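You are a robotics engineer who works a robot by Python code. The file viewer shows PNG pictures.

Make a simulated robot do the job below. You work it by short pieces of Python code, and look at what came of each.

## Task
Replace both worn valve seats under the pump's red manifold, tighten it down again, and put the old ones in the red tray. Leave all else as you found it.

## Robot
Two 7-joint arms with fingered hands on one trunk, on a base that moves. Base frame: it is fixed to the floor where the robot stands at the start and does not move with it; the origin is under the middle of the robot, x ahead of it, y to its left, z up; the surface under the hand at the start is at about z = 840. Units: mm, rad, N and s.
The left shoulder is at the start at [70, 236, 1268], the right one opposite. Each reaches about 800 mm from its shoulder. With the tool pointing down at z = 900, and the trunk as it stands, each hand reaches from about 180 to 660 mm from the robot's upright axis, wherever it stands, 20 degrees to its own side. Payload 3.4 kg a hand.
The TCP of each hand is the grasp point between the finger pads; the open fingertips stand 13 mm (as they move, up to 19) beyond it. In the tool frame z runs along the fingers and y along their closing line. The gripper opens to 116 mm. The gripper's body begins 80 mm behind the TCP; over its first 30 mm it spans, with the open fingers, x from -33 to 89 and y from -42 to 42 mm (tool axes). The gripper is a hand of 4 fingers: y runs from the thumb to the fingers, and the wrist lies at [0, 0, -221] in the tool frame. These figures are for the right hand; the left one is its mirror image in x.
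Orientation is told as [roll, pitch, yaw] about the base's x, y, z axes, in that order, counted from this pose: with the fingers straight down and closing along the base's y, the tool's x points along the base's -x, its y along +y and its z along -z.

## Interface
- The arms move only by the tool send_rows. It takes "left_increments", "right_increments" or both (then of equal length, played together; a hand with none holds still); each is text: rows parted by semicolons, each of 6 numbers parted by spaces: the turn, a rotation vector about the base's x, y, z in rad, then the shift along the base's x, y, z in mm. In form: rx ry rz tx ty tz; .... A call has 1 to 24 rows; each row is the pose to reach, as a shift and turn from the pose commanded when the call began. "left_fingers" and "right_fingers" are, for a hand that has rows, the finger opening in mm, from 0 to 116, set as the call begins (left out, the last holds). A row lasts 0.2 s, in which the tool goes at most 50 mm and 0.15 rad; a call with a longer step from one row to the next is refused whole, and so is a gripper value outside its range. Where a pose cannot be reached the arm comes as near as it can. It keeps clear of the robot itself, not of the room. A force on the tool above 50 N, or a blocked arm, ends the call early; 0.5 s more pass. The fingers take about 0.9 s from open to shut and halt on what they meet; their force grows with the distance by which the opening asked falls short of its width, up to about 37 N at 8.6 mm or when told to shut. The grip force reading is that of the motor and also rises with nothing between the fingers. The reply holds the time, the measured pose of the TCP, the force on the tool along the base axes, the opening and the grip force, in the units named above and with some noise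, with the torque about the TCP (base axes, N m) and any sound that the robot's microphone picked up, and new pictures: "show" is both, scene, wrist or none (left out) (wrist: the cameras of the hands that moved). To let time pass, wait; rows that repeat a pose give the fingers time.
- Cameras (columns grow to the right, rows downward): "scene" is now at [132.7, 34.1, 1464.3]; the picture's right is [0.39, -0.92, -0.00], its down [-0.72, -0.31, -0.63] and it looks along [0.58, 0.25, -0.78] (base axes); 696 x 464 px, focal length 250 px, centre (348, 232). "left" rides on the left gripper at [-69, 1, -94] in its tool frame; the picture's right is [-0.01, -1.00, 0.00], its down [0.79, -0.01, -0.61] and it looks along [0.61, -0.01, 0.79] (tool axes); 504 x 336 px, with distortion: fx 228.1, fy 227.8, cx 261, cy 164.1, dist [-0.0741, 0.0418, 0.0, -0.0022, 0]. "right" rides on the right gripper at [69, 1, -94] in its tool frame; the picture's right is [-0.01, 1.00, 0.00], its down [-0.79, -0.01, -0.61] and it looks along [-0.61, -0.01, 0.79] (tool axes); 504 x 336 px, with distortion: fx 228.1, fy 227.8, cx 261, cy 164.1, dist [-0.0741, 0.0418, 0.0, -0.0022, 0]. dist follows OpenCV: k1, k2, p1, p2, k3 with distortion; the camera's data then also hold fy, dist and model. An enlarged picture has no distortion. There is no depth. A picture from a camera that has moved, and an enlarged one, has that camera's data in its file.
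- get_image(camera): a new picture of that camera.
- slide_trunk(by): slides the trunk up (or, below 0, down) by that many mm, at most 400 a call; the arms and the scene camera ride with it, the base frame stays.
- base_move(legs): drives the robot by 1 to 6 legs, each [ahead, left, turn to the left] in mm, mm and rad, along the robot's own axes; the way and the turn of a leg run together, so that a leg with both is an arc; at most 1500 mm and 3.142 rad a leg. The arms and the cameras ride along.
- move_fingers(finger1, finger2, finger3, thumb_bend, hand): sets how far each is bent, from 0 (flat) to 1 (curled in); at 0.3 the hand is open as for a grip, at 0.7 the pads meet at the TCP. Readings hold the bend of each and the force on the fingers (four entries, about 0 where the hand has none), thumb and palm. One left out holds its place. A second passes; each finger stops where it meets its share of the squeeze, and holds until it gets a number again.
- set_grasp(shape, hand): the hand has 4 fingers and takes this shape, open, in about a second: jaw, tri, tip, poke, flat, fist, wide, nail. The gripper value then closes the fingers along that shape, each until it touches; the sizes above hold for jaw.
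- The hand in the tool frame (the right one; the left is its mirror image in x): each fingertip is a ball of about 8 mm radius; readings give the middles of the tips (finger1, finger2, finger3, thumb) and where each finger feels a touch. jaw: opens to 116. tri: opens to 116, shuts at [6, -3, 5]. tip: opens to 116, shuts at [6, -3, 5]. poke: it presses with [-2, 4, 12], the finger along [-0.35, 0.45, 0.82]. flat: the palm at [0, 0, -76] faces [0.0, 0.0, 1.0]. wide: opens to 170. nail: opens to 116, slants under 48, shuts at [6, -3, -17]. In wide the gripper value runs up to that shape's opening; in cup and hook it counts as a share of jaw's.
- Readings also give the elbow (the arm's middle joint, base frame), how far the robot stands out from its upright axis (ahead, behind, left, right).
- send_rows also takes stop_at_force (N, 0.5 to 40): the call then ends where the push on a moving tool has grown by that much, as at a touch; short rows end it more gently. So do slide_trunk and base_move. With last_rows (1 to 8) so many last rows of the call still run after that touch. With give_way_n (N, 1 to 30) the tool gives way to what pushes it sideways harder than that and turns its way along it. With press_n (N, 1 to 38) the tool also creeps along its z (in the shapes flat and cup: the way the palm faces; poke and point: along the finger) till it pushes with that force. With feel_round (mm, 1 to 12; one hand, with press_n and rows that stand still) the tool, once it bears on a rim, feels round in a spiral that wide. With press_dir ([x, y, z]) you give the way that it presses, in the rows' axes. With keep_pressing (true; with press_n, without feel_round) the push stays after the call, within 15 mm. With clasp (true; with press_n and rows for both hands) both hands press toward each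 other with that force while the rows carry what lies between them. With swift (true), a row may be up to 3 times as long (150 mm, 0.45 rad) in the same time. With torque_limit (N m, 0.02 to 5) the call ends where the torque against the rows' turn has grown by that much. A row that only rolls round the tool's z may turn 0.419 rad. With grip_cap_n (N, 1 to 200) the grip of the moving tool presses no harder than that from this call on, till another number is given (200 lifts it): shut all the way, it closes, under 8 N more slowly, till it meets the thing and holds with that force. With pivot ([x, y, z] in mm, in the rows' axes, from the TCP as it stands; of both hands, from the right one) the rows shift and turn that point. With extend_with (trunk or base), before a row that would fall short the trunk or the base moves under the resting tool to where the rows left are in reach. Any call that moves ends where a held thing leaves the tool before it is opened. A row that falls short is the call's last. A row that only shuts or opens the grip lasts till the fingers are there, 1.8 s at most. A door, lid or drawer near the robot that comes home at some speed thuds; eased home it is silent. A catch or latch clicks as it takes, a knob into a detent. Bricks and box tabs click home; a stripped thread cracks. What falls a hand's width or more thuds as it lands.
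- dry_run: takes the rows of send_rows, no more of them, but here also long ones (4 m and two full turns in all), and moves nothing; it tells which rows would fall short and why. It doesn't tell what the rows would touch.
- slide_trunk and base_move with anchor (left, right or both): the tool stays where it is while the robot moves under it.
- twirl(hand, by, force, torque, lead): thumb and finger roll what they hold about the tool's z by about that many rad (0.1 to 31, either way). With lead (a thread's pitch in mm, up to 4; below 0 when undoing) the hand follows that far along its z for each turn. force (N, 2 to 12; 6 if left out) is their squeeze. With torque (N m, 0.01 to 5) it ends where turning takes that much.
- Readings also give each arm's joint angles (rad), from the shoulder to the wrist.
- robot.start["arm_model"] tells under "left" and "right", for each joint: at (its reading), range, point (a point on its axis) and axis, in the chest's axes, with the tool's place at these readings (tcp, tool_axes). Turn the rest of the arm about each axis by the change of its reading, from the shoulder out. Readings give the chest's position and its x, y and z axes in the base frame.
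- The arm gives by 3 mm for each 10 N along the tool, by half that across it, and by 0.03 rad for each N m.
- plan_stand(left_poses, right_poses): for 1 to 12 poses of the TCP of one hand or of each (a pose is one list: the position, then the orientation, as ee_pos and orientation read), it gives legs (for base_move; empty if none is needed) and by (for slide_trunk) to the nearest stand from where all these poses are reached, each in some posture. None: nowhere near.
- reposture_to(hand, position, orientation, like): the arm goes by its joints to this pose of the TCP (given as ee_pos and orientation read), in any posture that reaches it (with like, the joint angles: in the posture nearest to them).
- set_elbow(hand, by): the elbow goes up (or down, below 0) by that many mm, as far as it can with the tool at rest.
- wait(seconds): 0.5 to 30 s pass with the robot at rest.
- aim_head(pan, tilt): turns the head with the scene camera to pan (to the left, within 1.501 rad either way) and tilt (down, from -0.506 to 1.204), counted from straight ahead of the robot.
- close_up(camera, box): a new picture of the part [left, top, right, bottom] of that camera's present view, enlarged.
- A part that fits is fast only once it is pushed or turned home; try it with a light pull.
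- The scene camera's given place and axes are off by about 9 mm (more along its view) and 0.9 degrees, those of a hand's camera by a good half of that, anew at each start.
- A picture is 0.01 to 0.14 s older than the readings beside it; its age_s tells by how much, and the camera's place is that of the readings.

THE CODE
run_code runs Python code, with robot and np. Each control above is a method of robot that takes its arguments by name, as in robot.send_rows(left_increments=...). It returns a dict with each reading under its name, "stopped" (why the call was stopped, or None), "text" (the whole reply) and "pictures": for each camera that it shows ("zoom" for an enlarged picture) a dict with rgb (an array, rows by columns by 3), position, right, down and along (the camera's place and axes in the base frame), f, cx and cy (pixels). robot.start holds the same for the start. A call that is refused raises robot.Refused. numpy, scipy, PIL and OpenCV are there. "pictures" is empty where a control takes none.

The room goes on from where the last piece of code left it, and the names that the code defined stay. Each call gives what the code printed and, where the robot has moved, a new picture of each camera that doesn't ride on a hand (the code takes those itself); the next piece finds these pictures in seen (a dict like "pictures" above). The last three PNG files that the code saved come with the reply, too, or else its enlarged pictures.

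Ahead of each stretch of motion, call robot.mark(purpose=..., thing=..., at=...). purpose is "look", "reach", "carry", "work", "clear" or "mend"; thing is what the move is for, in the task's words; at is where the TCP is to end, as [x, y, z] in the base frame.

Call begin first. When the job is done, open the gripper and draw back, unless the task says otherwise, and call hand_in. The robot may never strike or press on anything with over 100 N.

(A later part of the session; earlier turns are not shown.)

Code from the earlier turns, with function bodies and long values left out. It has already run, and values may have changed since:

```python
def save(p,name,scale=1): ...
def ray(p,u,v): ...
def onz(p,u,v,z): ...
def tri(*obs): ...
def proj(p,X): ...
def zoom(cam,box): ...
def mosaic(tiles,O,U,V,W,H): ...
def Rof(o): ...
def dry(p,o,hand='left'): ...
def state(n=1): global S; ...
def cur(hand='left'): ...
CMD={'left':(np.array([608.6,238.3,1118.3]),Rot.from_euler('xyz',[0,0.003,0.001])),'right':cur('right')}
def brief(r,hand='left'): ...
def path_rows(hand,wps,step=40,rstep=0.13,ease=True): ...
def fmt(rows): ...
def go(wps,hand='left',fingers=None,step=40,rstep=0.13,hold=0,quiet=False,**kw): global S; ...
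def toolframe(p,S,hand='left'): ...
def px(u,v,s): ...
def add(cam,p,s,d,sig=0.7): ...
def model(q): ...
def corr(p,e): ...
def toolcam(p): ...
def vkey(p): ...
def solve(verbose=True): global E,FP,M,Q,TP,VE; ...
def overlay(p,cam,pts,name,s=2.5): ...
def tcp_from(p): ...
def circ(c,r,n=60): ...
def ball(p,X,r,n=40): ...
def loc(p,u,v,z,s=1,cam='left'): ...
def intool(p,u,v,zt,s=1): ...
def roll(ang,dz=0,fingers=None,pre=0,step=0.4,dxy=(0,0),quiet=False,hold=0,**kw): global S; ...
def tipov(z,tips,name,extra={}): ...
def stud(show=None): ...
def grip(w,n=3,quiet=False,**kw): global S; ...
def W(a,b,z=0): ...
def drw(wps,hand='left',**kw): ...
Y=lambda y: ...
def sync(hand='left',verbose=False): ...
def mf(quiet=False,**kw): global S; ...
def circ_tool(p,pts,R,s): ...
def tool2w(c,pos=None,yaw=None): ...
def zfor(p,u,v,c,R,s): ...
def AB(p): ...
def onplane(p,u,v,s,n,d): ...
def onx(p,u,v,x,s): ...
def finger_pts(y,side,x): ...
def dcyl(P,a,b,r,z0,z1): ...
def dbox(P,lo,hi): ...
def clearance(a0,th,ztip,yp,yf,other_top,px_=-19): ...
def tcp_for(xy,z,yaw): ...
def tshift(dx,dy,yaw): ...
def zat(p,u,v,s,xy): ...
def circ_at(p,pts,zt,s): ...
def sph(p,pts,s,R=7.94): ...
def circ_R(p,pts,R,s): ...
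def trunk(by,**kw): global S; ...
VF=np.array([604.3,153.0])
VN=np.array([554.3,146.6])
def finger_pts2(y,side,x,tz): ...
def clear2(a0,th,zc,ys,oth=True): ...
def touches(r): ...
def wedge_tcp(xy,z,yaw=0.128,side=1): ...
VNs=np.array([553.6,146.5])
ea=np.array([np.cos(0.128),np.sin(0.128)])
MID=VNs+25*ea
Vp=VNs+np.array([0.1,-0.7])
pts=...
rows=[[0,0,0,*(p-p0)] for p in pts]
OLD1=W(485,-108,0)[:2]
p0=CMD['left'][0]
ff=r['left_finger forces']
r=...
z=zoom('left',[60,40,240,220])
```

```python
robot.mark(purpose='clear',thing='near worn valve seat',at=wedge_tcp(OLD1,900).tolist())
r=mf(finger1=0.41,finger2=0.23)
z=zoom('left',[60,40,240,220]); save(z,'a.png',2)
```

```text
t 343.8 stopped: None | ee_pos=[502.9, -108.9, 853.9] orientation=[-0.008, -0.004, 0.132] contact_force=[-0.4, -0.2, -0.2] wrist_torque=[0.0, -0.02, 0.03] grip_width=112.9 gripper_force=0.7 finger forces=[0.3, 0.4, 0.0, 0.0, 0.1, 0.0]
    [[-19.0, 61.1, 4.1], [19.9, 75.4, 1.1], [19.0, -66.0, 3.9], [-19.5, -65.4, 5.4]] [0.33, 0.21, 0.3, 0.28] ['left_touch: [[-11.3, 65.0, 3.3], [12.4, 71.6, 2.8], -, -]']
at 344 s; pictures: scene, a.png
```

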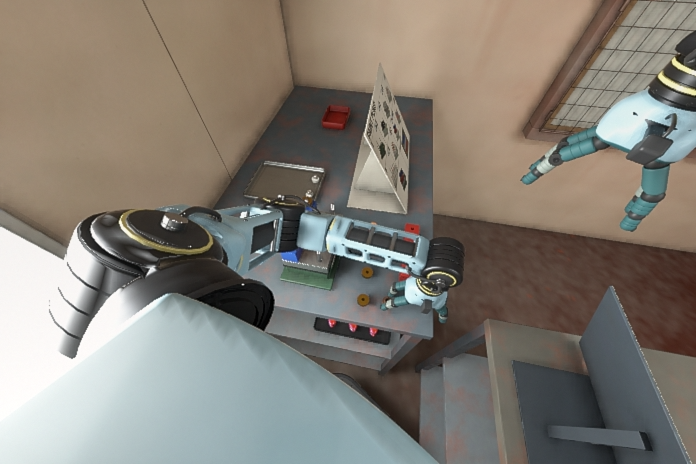

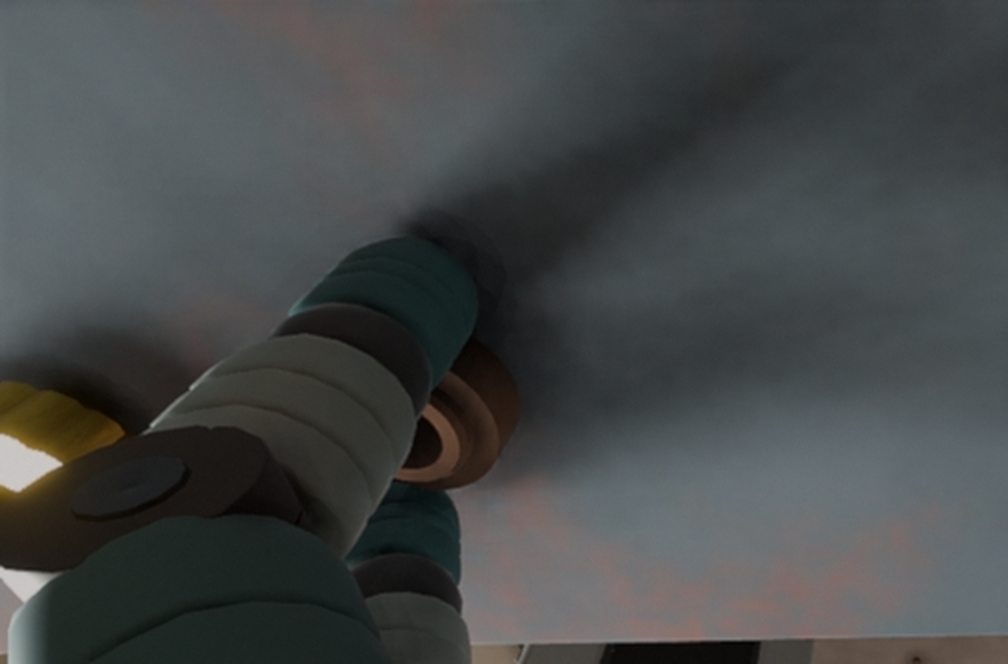

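```python
r=mf(finger2=0.16)
if max(r['left_finger forces'][:2])<0.25:
    p0=CMD['left'][0]
    r=go([(p0+[0,0,8],None,4),(p0+[0,0,30],None,12)])
    print(touches(r))
zo=zoom('left',[60,40,240,220]); save(zo,'a.png',2)
```

```text
t 344.7 stopped: None | ee_pos=[502.9, -108.9, 853.9] orientation=[-0.008, -0.004, 0.132] contact_force=[0.1, 0.7, -0.1] wrist_torque=[-0.03, 0.0, -0.02] grip_width=110.6 gripper_force=0.1 finger forces=[0.0, 0.0, 0.0, 0.0, 0.0, 0.0]
    [[-18.7, 58.5, 3.0], [18.8, 79.5, -2.1], [19.0, -66.0, 3.9], [-19.5, -65.4, 5.4]] [0.35, 0.14, 0.3, 0.28] []
t 346.1 stopped: None | ee_pos=[503.0, -107.8, 882.3] orientation=[-0.008, -0.004, 0.132] contact_force=[0.7, 0.4, 0.3] wrist_torque=[0.0, -0.02, -0.01] grip_width=110.7 gripper_force=0.0 finger forces=[0.0, 0.1, 0.1, 0.0, 0.1, 0.0]
    ["left joints allow a turn about the tool's z of: [3.316, -3.316]"]
[]
at 346 s; pictures: scene, a.png
```

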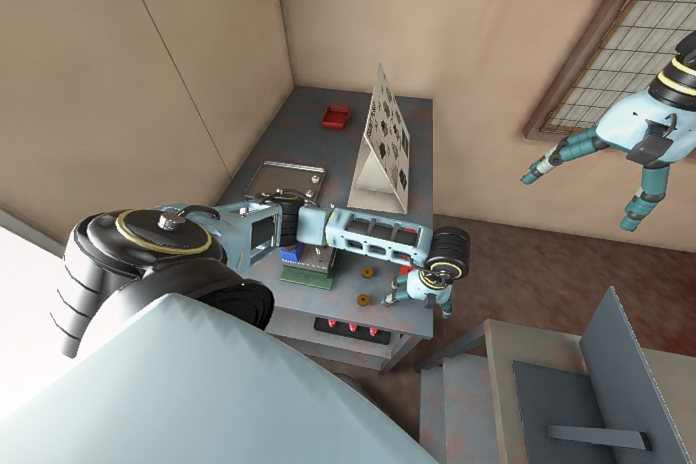

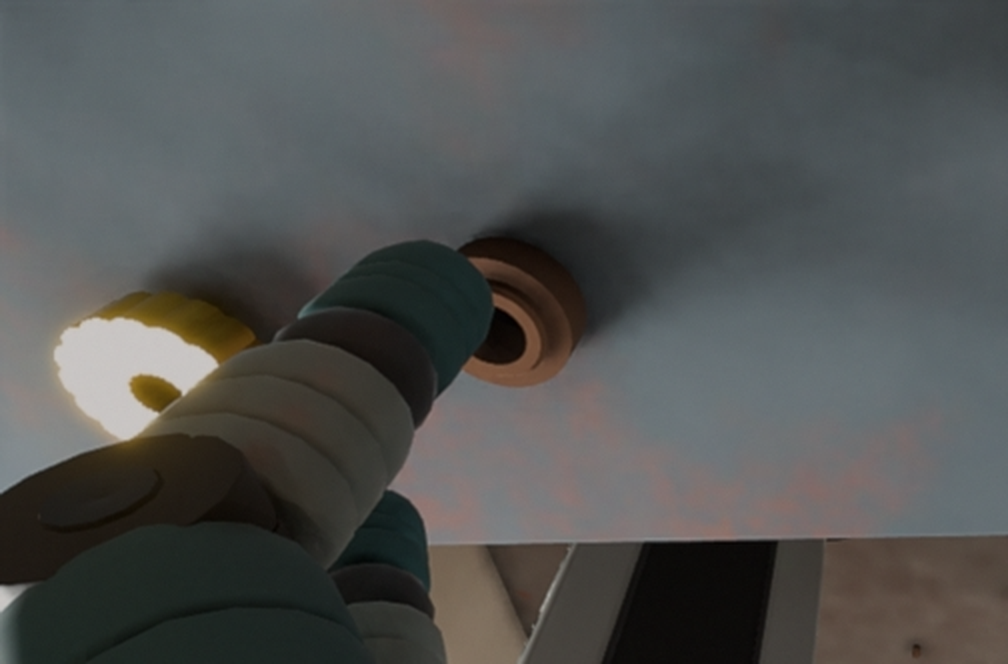

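```python
c=intool(zo,499,335,882.3-858.3,2); OLD1m=tool2w(c); print('old seat',OLD1m.round(1),AB(OLD1m))
for nm,a0,ths in (('near',-25,range(100,140,4)),('far',25,range(40,80,4))):
    for th in ths:
        t=np.radians(th)
        print(nm,th,[clearance(a0,t,924,yp,yf,941) for yp,yf in ((27,27),(27,6),(20,27))])
A=np.array([760.5,290.1]); B=np.array([835.6,301.6]); YA=1.72
p0=CMD['left'][0]
print(drw([(np.array([560,20,1010.]),Y(0.6),40),(tcp_for(A,1005,YA)-[30,20,0],Y(1.6),40),(tcp_for(A,861,YA),Y(YA),40)]))
```

```text
old seat [496.7 -44.1 857.8] [ 486.8 -108.2  857.8]
near 100 [(-7.2, 'sn'), (-7.2, 'sn'), (-8.8, 'sn')]
near 104 [(-4.4, 'sn'), (-4.4, 'sn'), (-5.8, 'sn')]
near 108 [(-1.8, 'oth'), (-1.8, 'oth'), (-2.8, 'sn')]
near 112 [(0.2, 'oth'), (0.2, 'oth'), (0.2, 'sn')]
near 116 [(-2.4, 'oth'), (2.4, 'oth'), (-2.4, 'oth')]
near 120 [(-5.8, 'oth'), (4.6, 'oth'), (-5.8, 'oth')]
near 124 [(-9.3, 'oth'), (1.9, 'oth'), (-9.3, 'oth')]
near 128 [(-11.4, 'oth'), (-0.6, 'oth'), (-11.4, 'oth')]
near 132 [(-13.2, 'oth'), (-2.7, 'oth'), (-13.2, 'oth')]
near 136 [(-16.6, 'oth'), (-5.3, 'oth'), (-16.6, 'oth')]
far 40 [(-17.5, 'oth'), (-7.2, 'oth'), (-17.5, 'oth')]
far 44 [(-16.6, 'oth'), (-5.3, 'oth'), (-16.6, 'oth')]
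far 48 [(-13.2, 'oth'), (-2.7, 'oth'), (-13.2, 'oth')]
far 52 [(-11.4, 'oth'), (-0.6, 'oth'), (-11.4, 'oth')]
far 56 [(-9.3, 'oth'), (1.9, 'oth'), (-9.3, 'oth')]
far 60 [(-5.8, 'oth'), (4.6, 'oth'), (-5.8, 'oth')]
far 64 [(-2.4, 'oth'), (2.4, 'oth'), (-2.4, 'oth')]
far 68 [(0.2, 'oth'), (0.2, 'oth'), (0.2, 'sf')]
far 72 [(-1.8, 'oth'), (-1.8, 'oth'), (-2.8, 'sf')]
far 76 [(-4.4, 'sf'), (-4.4, 'sf'), (-5.8, 'sf')]
every row is in reach
left fingertips at the last pose, as now bent (base frame): [[702.0, 281.0, 858.0], [688.0, 241.0, 862.0], [832.0, 262.0, 857.0], [826.0, 300.0, 856.0]]
at 346 s; pictures: scene
```

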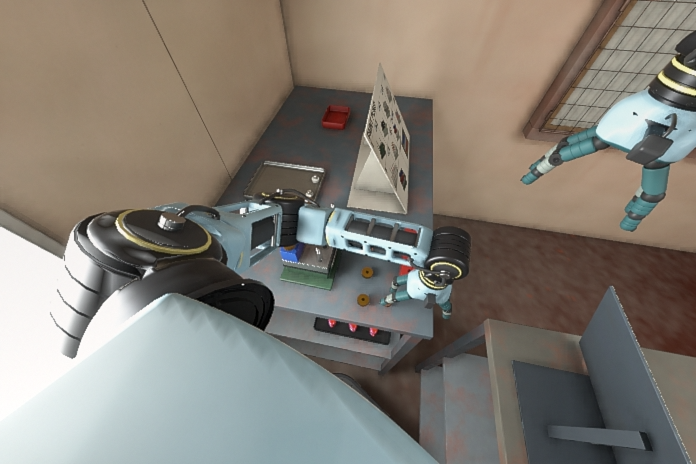

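```python
robot.mark(purpose='reach',thing='new valve seat (near)',at=tcp_for(A,860.3,YA).tolist())
tA=lambda z: tcp_for(A,z,YA)
wps=[(np.array([520,-75,960.]),Y(0.35),42),(np.array([600,60,1015.]),Y(0.85),45),(np.array([720,225,1015.]),Y(1.5),45),(tA(975),Y(YA),36),(tA(892),Y(YA),30)]
print(drw(wps))
r=go(wps,fingers=40)
r=mf(finger2=0.715,finger3=0.715,finger1=0.57,thumb_bend=0.57)
zA=zoom('left',[170,50,350,200]); save(zA,'a.png',2.5)
```

```text
every row is in reach
left fingertips at the last pose, as now bent (base frame): [[702.0, 281.0, 889.0], [688.0, 241.0, 893.0], [832.0, 262.0, 888.0], [826.0, 300.0, 887.0]]
t 350.3 stopped: None | ee_pos=[761.7, 272.7, 892.2] orientation=[-0.004, -0.004, 1.724] contact_force=[0.3, 0.7, 0.0] wrist_torque=[-0.03, -0.03, 0.02] grip_width=39.4 gripper_force=0.0 finger forces=[0.1, 0.0, 0.0, 0.0, 0.0, 0.0]
    ["left joints allow a turn about the tool's z of: [3.316, -2.618]"]
t 351.1 stopped: None | ee_pos=[761.8, 272.2, 892.2] orientation=[-0.005, -0.004, 1.724] contact_force=[-0.1, -0.3, 0.1] wrist_torque=[-0.02, 0.01, -0.03] grip_width=41.0 gripper_force=0.1 finger forces=[0.0, 0.0, 0.1, 0.0, 0.0, 0.0]
    [[-18.7, 28.4, 4.1], [18.9, 8.0, 3.6], [18.9, -7.7, 4.2], [-19.3, -29.2, 5.5]] [0.56, 0.7, 0.7, 0.56] []
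at 351 s; pictures: scene, a.png
```

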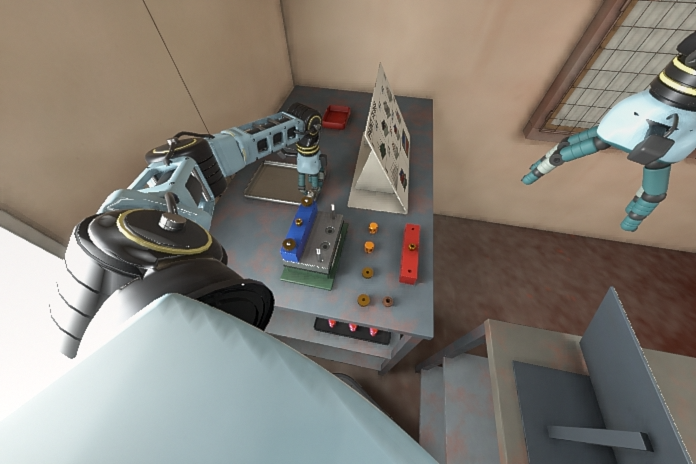

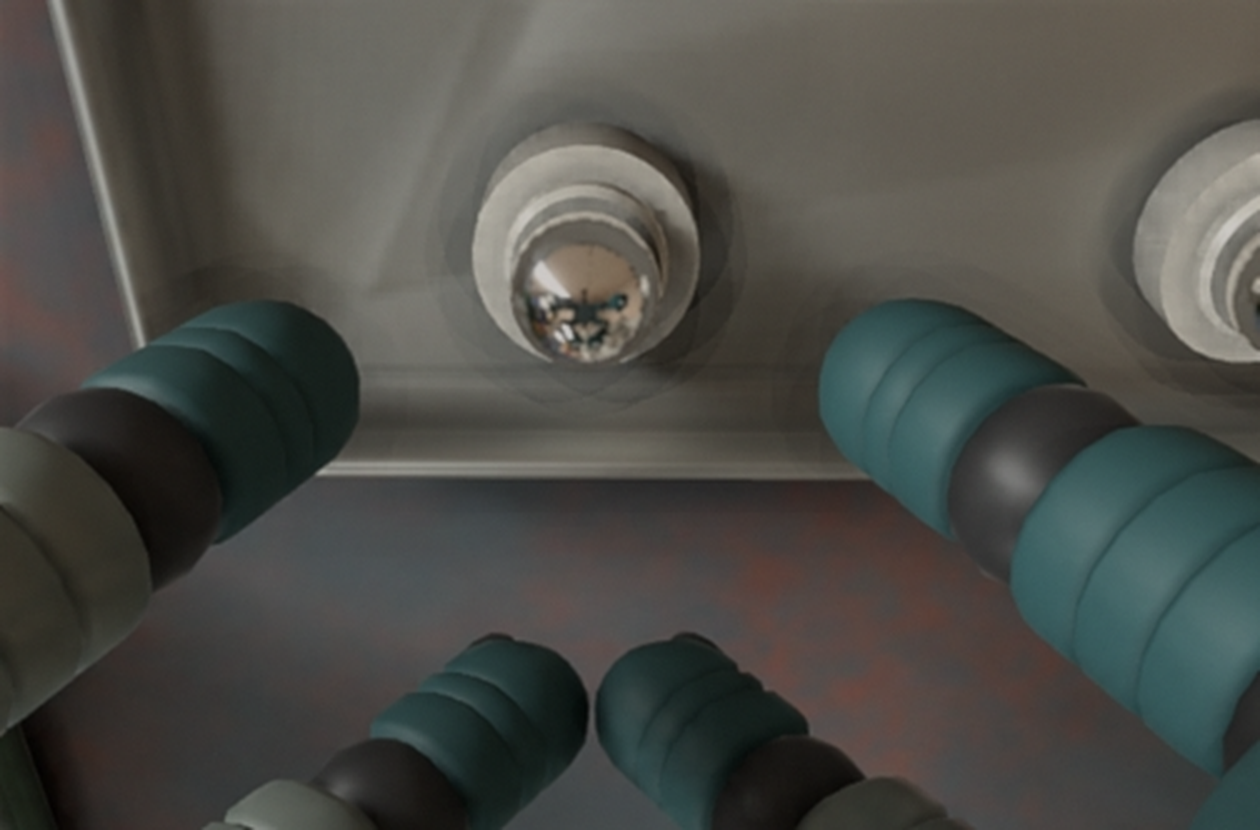

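```python
pts=[(472,255),(698,255),(588,145),(505,178),(668,180),(500,325),(675,322)]
c=circ_R(zA,pts,12.5,2.5); print('seat',c.round(1),tool2w(c).round(1))
for zt in (33,35,37): print(zt,circ_at(zA,pts,zt,2.5))
for z in (852,856,860):
    zt=892.2-z; print(z,[intool(zA,u,v,zt,2.5).round(1) for u,v in ((330,475),(850,479),(50,0),(138,345))])
print(intool(zA,272+0,385,4.5,2.5),intool(zA,905,385,4.5,2.5),intool(zA,530,705,4.5,2.5),intool(zA,655,705,4.5,2.5))
```

```text
seat [-18.2   1.1  37.5] [758.1 290.2 854.8]
33 (array([-19.9860343 ,   1.00808597]), 12.068025304712238)
35 (array([-19.21051099,   1.05860977]), 12.255461965918268)
37 (array([-18.43498768,   1.10913356]), 12.442898627124269)
852 [array([10.9, 34.1, 40.2]), array([ 11.3, -32.2,  40.2]), array([-43.6,  54.1,  40.2]), array([-6.8, 54.1, 40.2])]
856 [array([ 8.5, 33. , 36.2]), array([  9. , -31.3,  36.2]), array([-44.4,  52.4,  36.2]), array([-8.7, 52.5, 36.2])]
860 [array([ 6.1, 31.9, 32.2]), array([  6.6, -30.4,  32.2]), array([-45.2,  50.7,  32.2]), array([-10.5,  50.8,  32.2])]
[-19.58493195  28.36562268   4.5       ] [-19.73094119 -28.12656136   4.5       ] [18.32593799  7.07987409  4.5       ] [18.35039591 -6.45062081  4.5       ]
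at 351 s; pictures: none, as the robot has not moved
```

```python
d=Rof([0,0,YA])@np.array([0.8,1.0,0])
pA=CMD['left'][0]+d
r=go([(np.r_[pA[:2],868],None,10),(np.r_[pA[:2],855],None,1.3)],stop_at_force=1.5)
print(r['left_fingertips'],touches(r))
CMD['left']=(CMD['left'][0],Y(YA)); print(sync())
zA2=zoom('left',[170,50,350,200]); save(zA2,'a.png',2.5)
```

```text
t 354.5 stopped: stopped in row 13 (left hand): the force on the tool changed by as much as was asked; the commanded pose now lies on the row's line, as far along as the tool got | ee_pos=[762.4, 270.8, 857.7] orientation=[-0.004, -0.004, 1.724] contact_force=[0.1, -0.4, 1.7] wrist_torque=[0.02, 0.04, -0.05] grip_width=41.7 gripper_force=1.2 finger forces=[1.6, 0.0, 0.0, 0.0, 0.1, 0.1]
    ["left joints allow a turn about the tool's z of: [3.316, -2.618]", "stopped in row 13 (left hand): the force on the tool changed by as much as was asked; the commanded pose now lies on the row's line, as far along as the tool got"]
[[-19.4, 27.4, 4.8], [18.5, 7.0, 4.1], [19.3, -6.6, 4.2], [-19.3, -29.2, 5.5]] ['left_touch: [[-16.5, 30.7, 13.6], -, -, -]']
[762.43733499 270.16297206 858.2125    ]
at 354 s; pictures: scene, a.png
```

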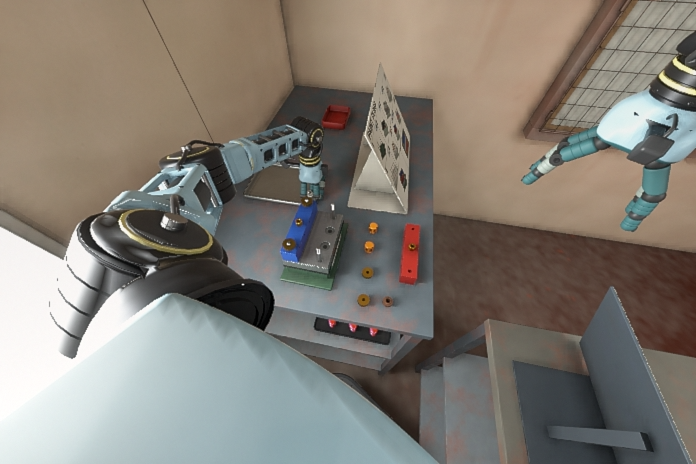

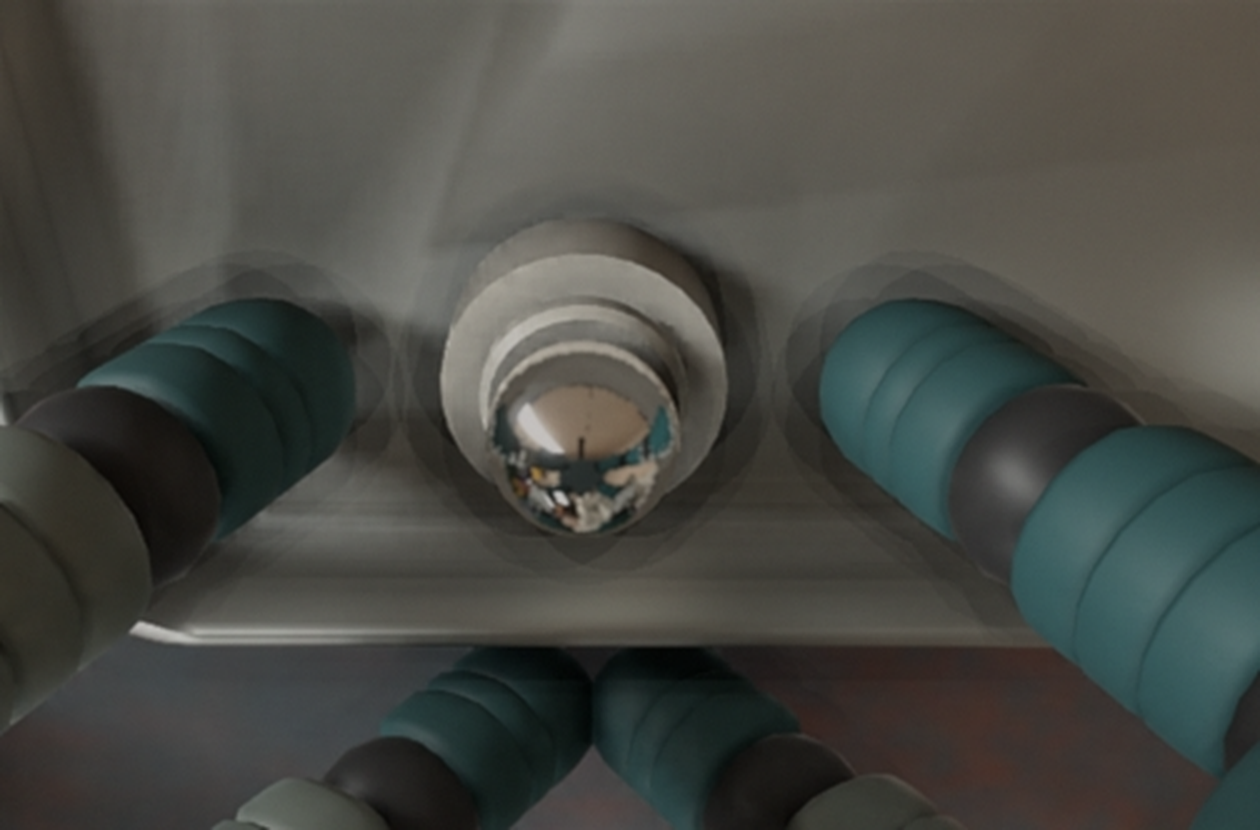

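```python
pts=[(440,385),(726,385),(585,253),(478,295),(692,295),(470,465),(700,460)]
c=circ_R(zA2,pts,12.4,2.5); print('seat',c.round(1), circ_at(zA2,pts,1.6,2.5))
p0=CMD['left'][0]
r=go([(p0+[0,0,1.2],None,2)],quiet=True); print(r['left_ee_pos'])
r=mf(finger1=0.64,thumb_bend=0.64)
zA3=zoom('left',[170,50,350,200]); save(zA3,'a.png',2.5)
```

```text
seat [-20.7   0.6   1. ] (array([-20.36192892,   0.57204731]), 12.487515519158325)
[763.4, 270.4, 858.3]
t 356.7 stopped: None | ee_pos=[763.2, 270.3, 858.1] orientation=[-0.004, -0.004, 1.724] contact_force=[-1.0, -0.4, -0.1] wrist_torque=[-0.02, 0.02, -0.03] grip_width=20.4 gripper_force=7.4 finger forces=[7.6, 0.0, 0.0, 0.1, 7.3, 0.1]
    [[-18.3, 18.1, 5.0], [18.5, 7.0, 4.1], [19.3, -6.6, 4.2], [-19.6, -17.8, 4.6]] [0.63, 0.7, 0.7, 0.63] ['left_touch: [[-19.4, 12.1, 4.8], -, -, [-18.1, -11.9, 4.3]]']
at 357 s; pictures: scene, a.png
```

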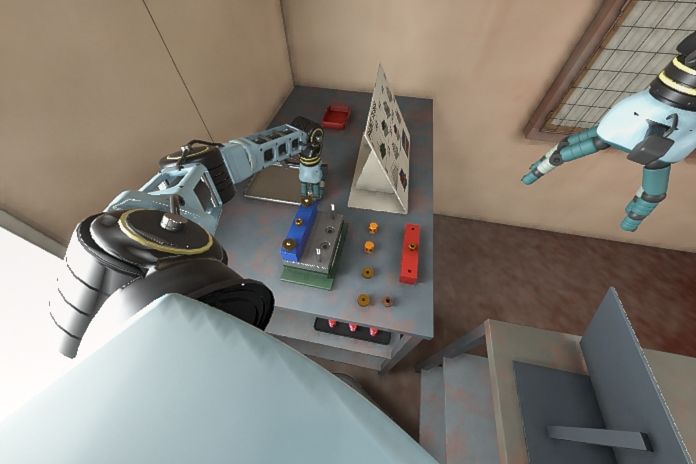

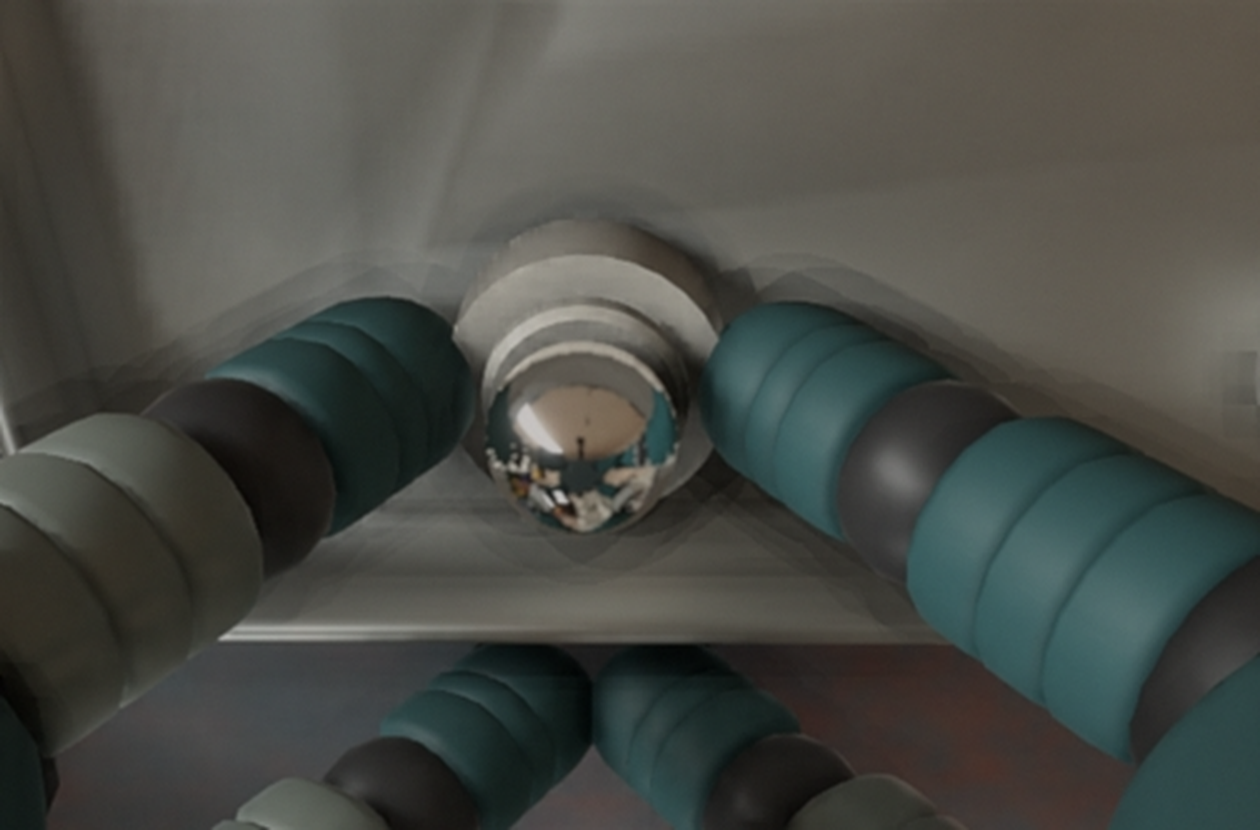

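```python
YN=2.292
robot.mark(purpose='carry',thing='new valve seat (near) with its ball',at=tcp_for(VN,929,YN).tolist())
p0=CMD['left'][0]
r=go([(p0+[0,0,6],None,3),(p0+[0,0,30],None,9)]); print(touches(r))
zA4=zoom('left',[170,50,350,200]); save(zA4,'a.png',2.5)
print(VN,VF)
```

```text
t 358.2 stopped: None | ee_pos=[763.9, 269.5, 889.2] orientation=[-0.005, -0.004, 1.724] contact_force=[-0.4, -0.4, -0.1] wrist_torque=[0.01, -0.02, -0.03] grip_width=20.5 gripper_force=7.3 finger forces=[7.5, 0.0, 0.0, 0.1, 7.4, 0.1]
    ["left joints allow a turn about the tool's z of: [3.316, -2.618]"]
['left_touch: [[-19.2, 11.8, 5.6], -, -, [-17.7, -12.0, 4.3]]']
[554.3 146.6] [604.3 153. ]
at 358 s; pictures: scene, a.png
```

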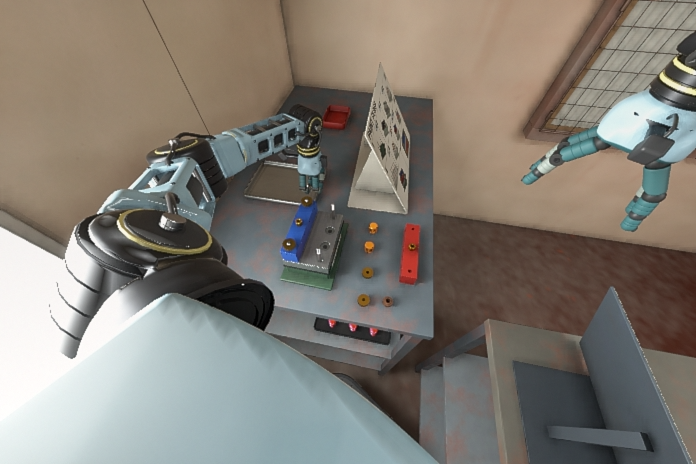

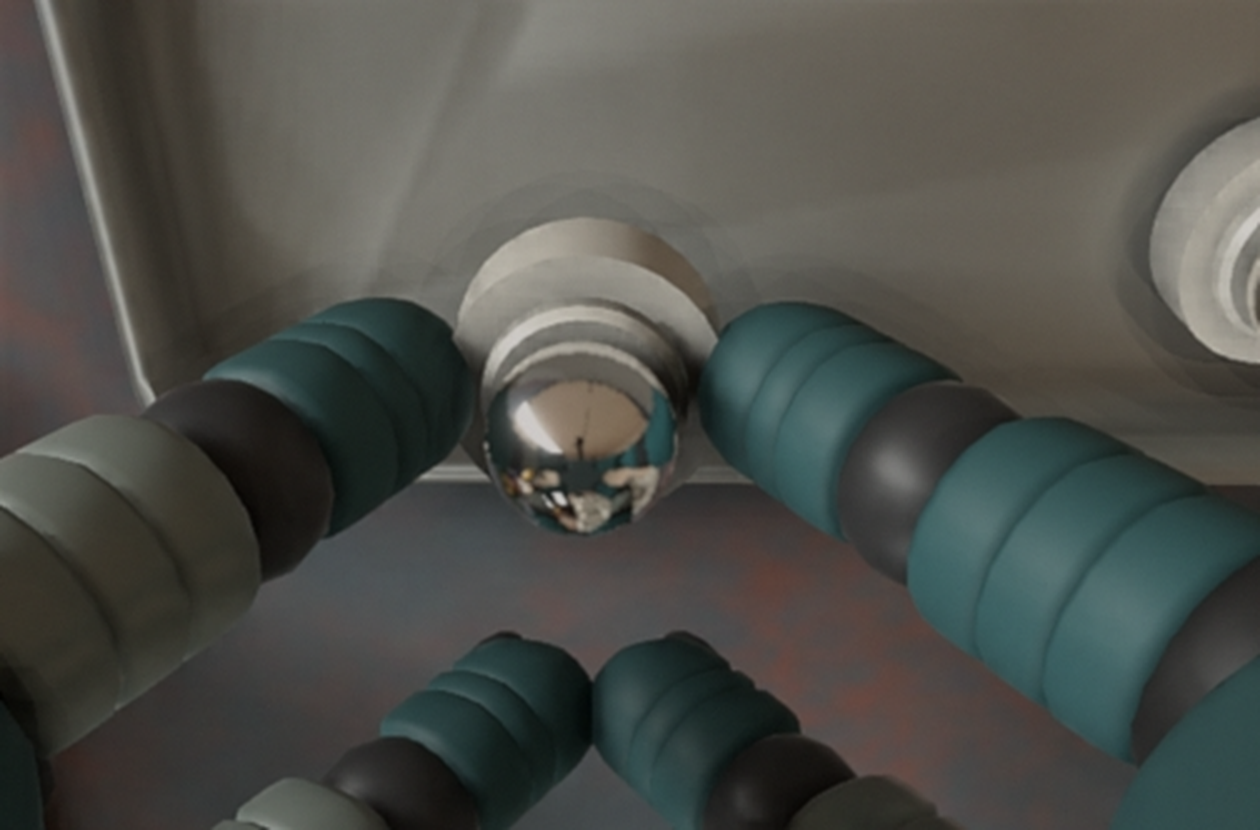

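```python
p0=CMD['left'][0]
tN=lambda z: np.r_[VN,z]-Rof([0,0,YN])@np.array([-20.4,0.5,0])
wps=[(p0+[-4,-4,45],None,24),(p0+[-25,-22,105],Y(1.8),32),(tN(1010)+[45,25,0],Y(2.2),34),(tN(995),Y(YN),24),(tN(958),Y(YN),18)]
print(drw(wps))
r=go(wps,hold=1); print(touches(r))
zA5=zoom('left',[170,50,350,200]); save(zA5,'a.png',2.5)
```

```text
every row is in reach
left fingertips at the last pose, as now bent (base frame): [[542.0, 134.0, 953.0], [576.0, 113.0, 954.0], [586.0, 122.0, 954.0], [569.0, 158.0, 954.0]]
t 361.9 stopped: None | ee_pos=[571.3, 130.0, 957.7] orientation=[0.001, -0.008, 2.293] contact_force=[-0.5, 0.3, -0.6] wrist_torque=[0.0, 0.0, 0.01] grip_width=20.4 gripper_force=7.4 finger forces=[7.3, 0.0, 0.0, 0.0, 7.3, 0.0]
    ["left joints allow a turn about the tool's z of: [4.887, -1.047]"]
['left_touch: [[-19.3, 12.4, 5.3], -, -, [-17.2, -12.2, 4.4]]']
at 362 s; pictures: scene, a.png
```

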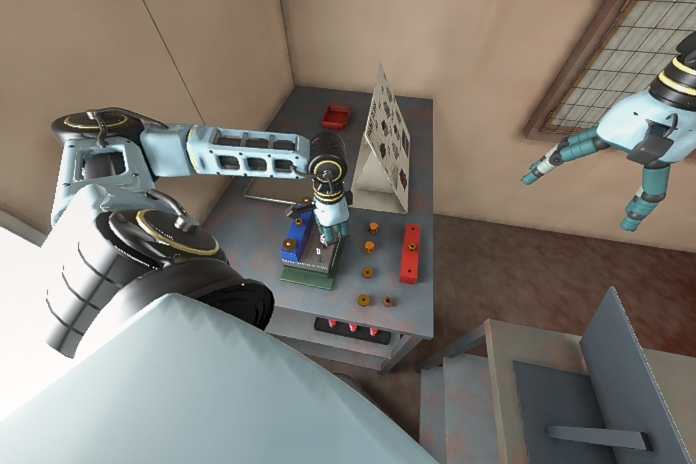

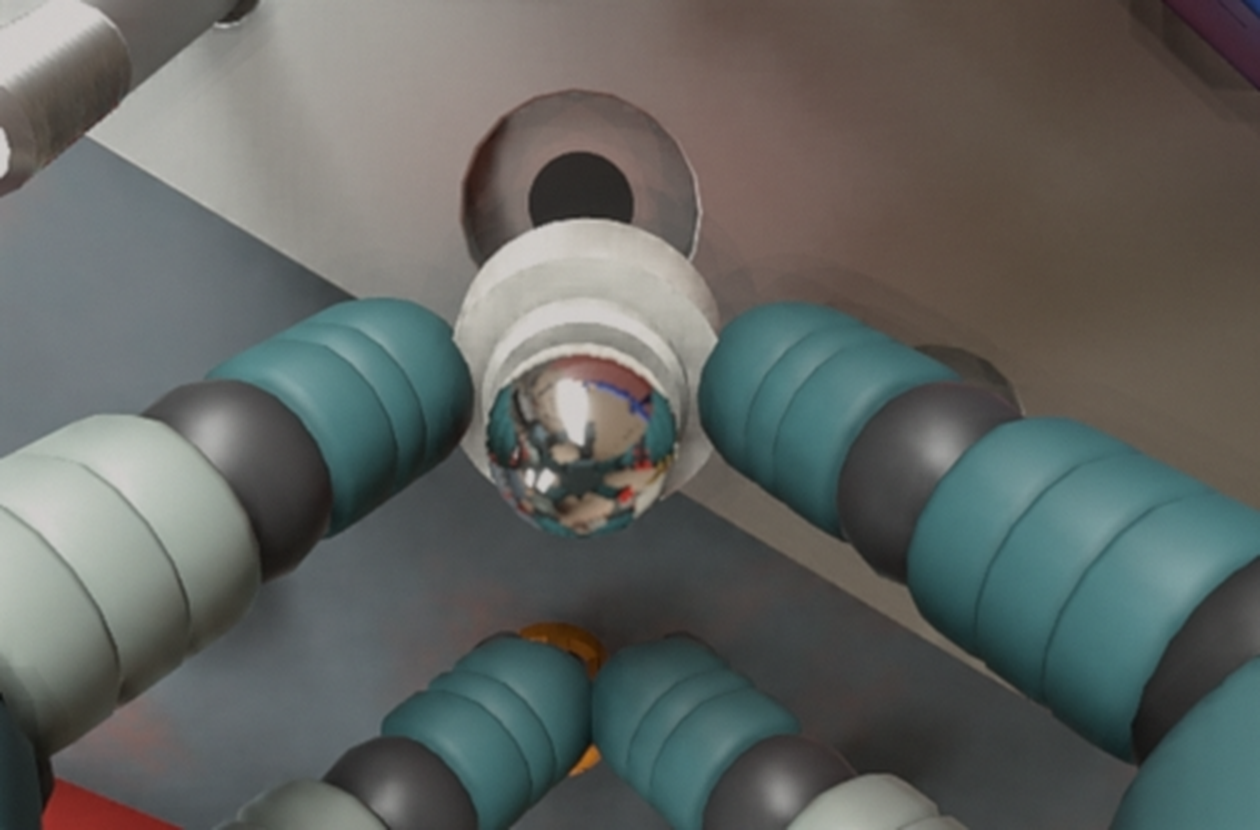

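```python
rim=[(461,205),(703,208),(578,89),(500,118),(660,120),(476,262),(691,260)]
for zt in (40.5,42.5,44.5): 
    c,R=circ_at(zA5,rim,zt,2.5); print('rim',zt,c.round(2),round(R,2),tool2w([*c,zt]).round(1))
hole=[(528,205),(634,205),(581,151),(543,167),(619,167)]
for zt in (44.5,46.5,48.5): 
    c,R=circ_at(zA5,hole,zt,2.5); print('hole',zt,c.round(2),round(R,2))
bot=[(585,217),(500,248),(670,245),(466,295),(708,290)]
print('bottom',circ_at(zA4,[(587,217),(520,234),(655,234),(475,272),(700,272)],14,2.5))
print('shoulder',circ_at(zA4,[(585,255),(520,270),(655,272),(470,312),(700,312)],2,2.5))
print(CMD['left'][0])
```

```text
rim 40.5 [-22.22   1.52] 13.31 [555.2 145.9 917.4]
rim 42.5 [-21.52   1.57] 13.51 [555.6 145.3 915.4]
rim 44.5 [-20.82   1.63] 13.71 [556.  144.8 913.4]
hole 44.5 [-21.99   1.69] 6.02
hole 46.5 [-21.3    1.75] 6.11
hole 48.5 [-20.62   1.8 ] 6.19
bottom (array([-18.25768565,   0.31627463]), 13.102160846241448)
shoulder (array([-20.59262794,   0.28533409]), 11.911786114232155)
[568.14540385 131.60950994 958.        ]
at 362 s; pictures: none, as the robot has not moved
```

```python
p0=CMD['left'][0]; d=Rof([0,0,YN])@np.array([-1.1,1.0,0])
r=go([(np.r_[(p0+d)[:2],942],None,8),(np.r_[(p0+d)[:2],934],None,4)],hold=1); print(touches(r))
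zA6=zoom('left',[215,75,290,150]); save(zA6,'a.png',2.5)
```

```text
t 363.2 stopped: None | ee_pos=[568.0, 131.9, 933.9] orientation=[-0.005, -0.006, 2.291] contact_force=[-0.5, 0.3, -0.8] wrist_torque=[-0.05, -0.01, 0.0] grip_width=20.4 gripper_force=7.3 finger forces=[7.3, 0.1, 0.0, 0.0, 7.3, 0.0]
    ["left joints allow a turn about the tool's z of: [4.887, -1.047]"]
['left_touch: [[-19.3, 11.4, 5.3], -, -, [-17.9, -11.8, 4.5]]']
at 363 s; pictures: scene, a.png
```

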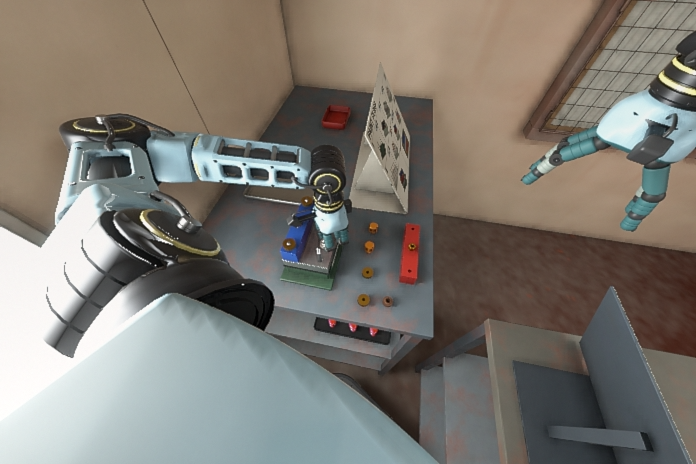

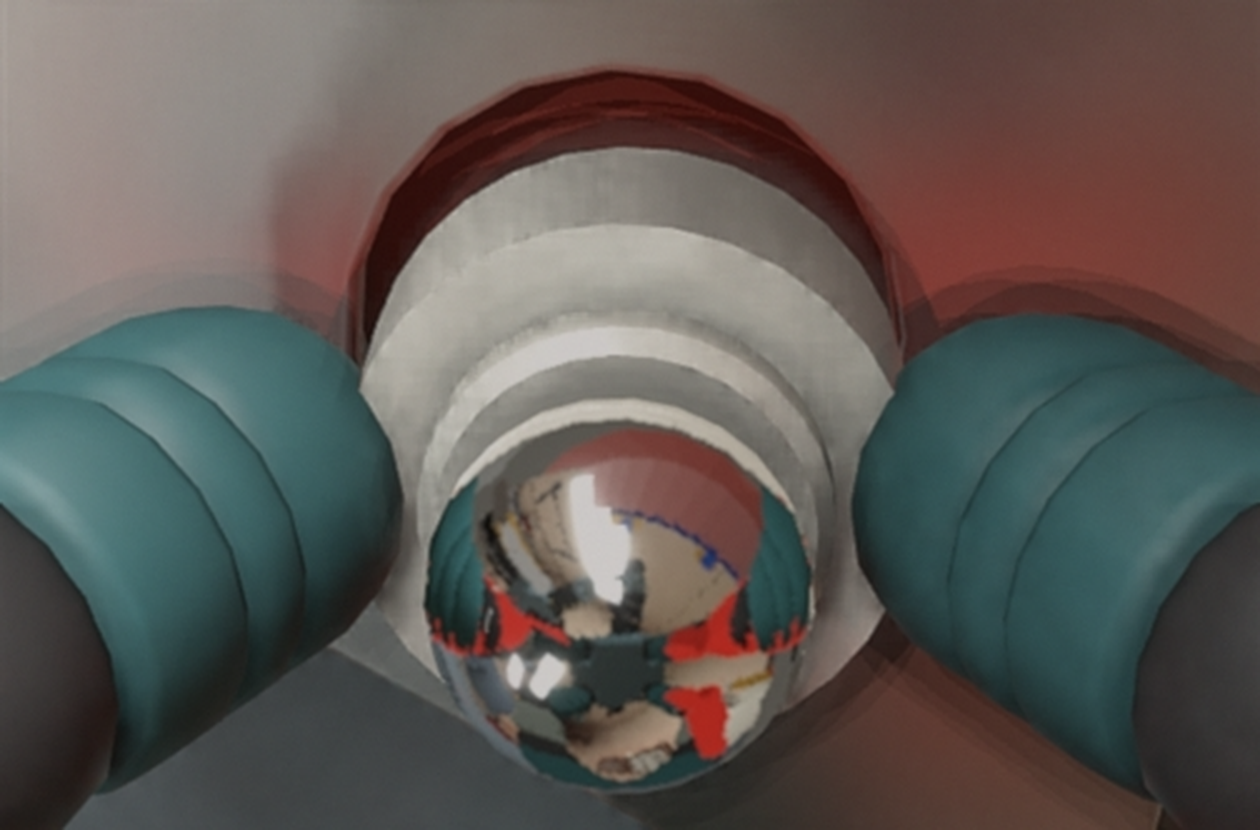

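```python
sh=[(625,224),(500,250),(755,255),(405,322),(845,325),(362,390),(893,388),(420,660),(850,660)]
for zt in (0,1.6,3): print('shoulder',zt,circ_at(zA6,sh,zt,2.5))
bot=[(630,147),(500,180),(760,180),(420,243),(835,243),(382,305),(873,303)]
for zt in (10,12,14): print('bottom',zt,circ_at(zA6,bot,zt,2.5))
rim=[(612,70),(520,85),(703,78),(440,130),(783,122),(388,198),(848,188),(363,285),(886,265)]
for zt in (17,18.4,20): print('rim',zt,circ_at(zA6,rim,zt,2.5))
```

```text
shoulder 0 (array([-20.85715311,   0.19356362]), 12.164537292100173)
shoulder 1.6 (array([-20.03750501,   0.2343021 ]), 12.36776838847112)
shoulder 3 (array([-19.32031292,   0.26994826]), 12.545595597795652)
bottom 10 (array([-20.61231641,   0.33472248]), 12.00897072089449)
bottom 12 (array([-19.67999426,   0.38350021]), 12.236049715705288)
bottom 14 (array([-18.74767211,   0.43227794]), 12.463128710516033)
rim 17 (array([-21.06590061,   0.71573597]), 12.713697283130225)
rim 18.4 (array([-20.45941714,   0.7524911 ]), 12.871534632428675)
rim 20 (array([-19.76629319,   0.79449695]), 13.051920174484106)
at 363 s; pictures: none, as the robot has not moved
```

```python
p0=CMD['left'][0]; d=Rof([0,0,YN])@np.array([-0.5,0.45,0])
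r=go([(np.r_[(p0+d)[:2],932.5],None,2),(np.r_[(p0+d)[:2],925],None,1.0)],stop_at_force=2.0); print(touches(r))
CMD['left']=(CMD['left'][0],Y(YN)); print(sync())
zA7=zoom('left',[215,75,290,150]); save(zA7,'a.png',2.5)
```

```text
t 364.9 stopped: stopped in row 6 (left hand): the force on the tool changed by as much as was asked; the commanded pose now lies on the row's line, as far along as the tool got | ee_pos=[567.3, 131.8, 931.4] orientation=[-0.007, -0.005, 2.294] contact_force=[0.4, 0.5, 3.9] wrist_torque=[0.09, -0.03, -0.03] grip_width=22.0 gripper_force=4.1 finger forces=[2.5, 0.1, 0.1, 0.0, 6.3, 0.1]
    ["left joints allow a turn about the tool's z of: [4.887, -1.047]", "stopped in row 6 (left hand): the force on the tool changed by as much as was asked; the commanded pose now lies on the row's line, as far along as the tool got"]
['left_touch: [[-18.8, 13.3, 5.7], -, -, [-17.6, -15.4, 12.7]]']
[566.16242628 132.14528979 930.0375    ]
at 365 s; pictures: scene, a.png
```

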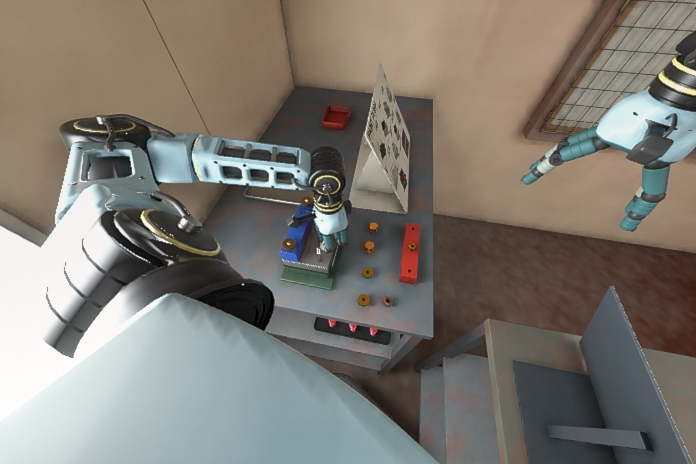

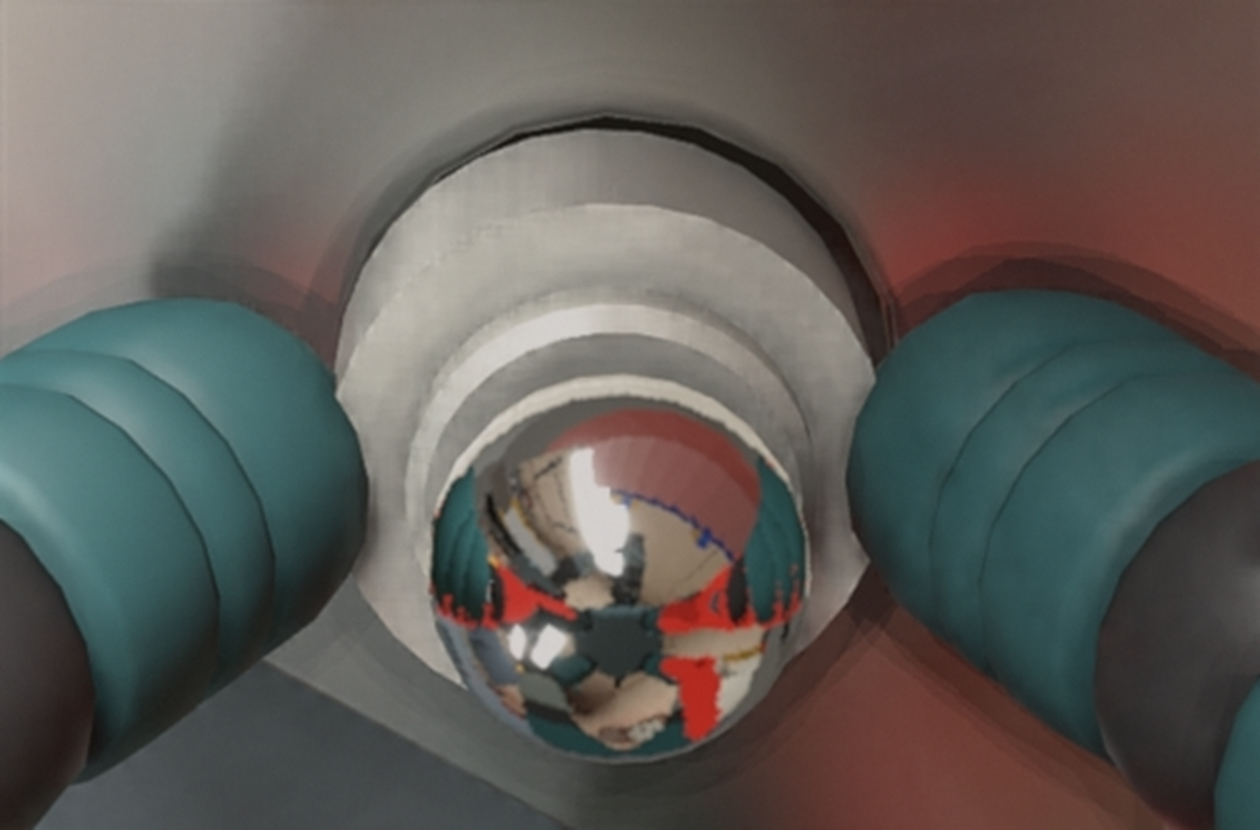

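```python
robot.mark(purpose='clear',thing='new valve seat (near)',at=(CMD['left'][0]+[0,0,60]).tolist())
r=mf(thumb_bend=0.58)
zA8=zoom('left',[215,75,290,150]); save(zA8,'a.png',2.5)
```

```text
t 366.3 stopped: None | ee_pos=[567.2, 132.2, 930.7] orientation=[-0.005, -0.006, 2.292] contact_force=[-0.1, 0.7, 3.1] wrist_torque=[0.05, -0.03, 0.03] grip_width=34.6 gripper_force=1.3 finger forces=[0.4, 0.0, 0.0, 0.0, 2.2, 0.0]
    [[-19.1, 19.2, 6.3], [18.5, 7.0, 4.1], [19.3, -6.6, 4.2], [-18.4, -31.0, 6.6]] [0.62, 0.71, 0.7, 0.57] ['left_touch: [-, -, -, [-17.3, -33.3, 14.5]]']
at 366 s; pictures: scene, a.png
```

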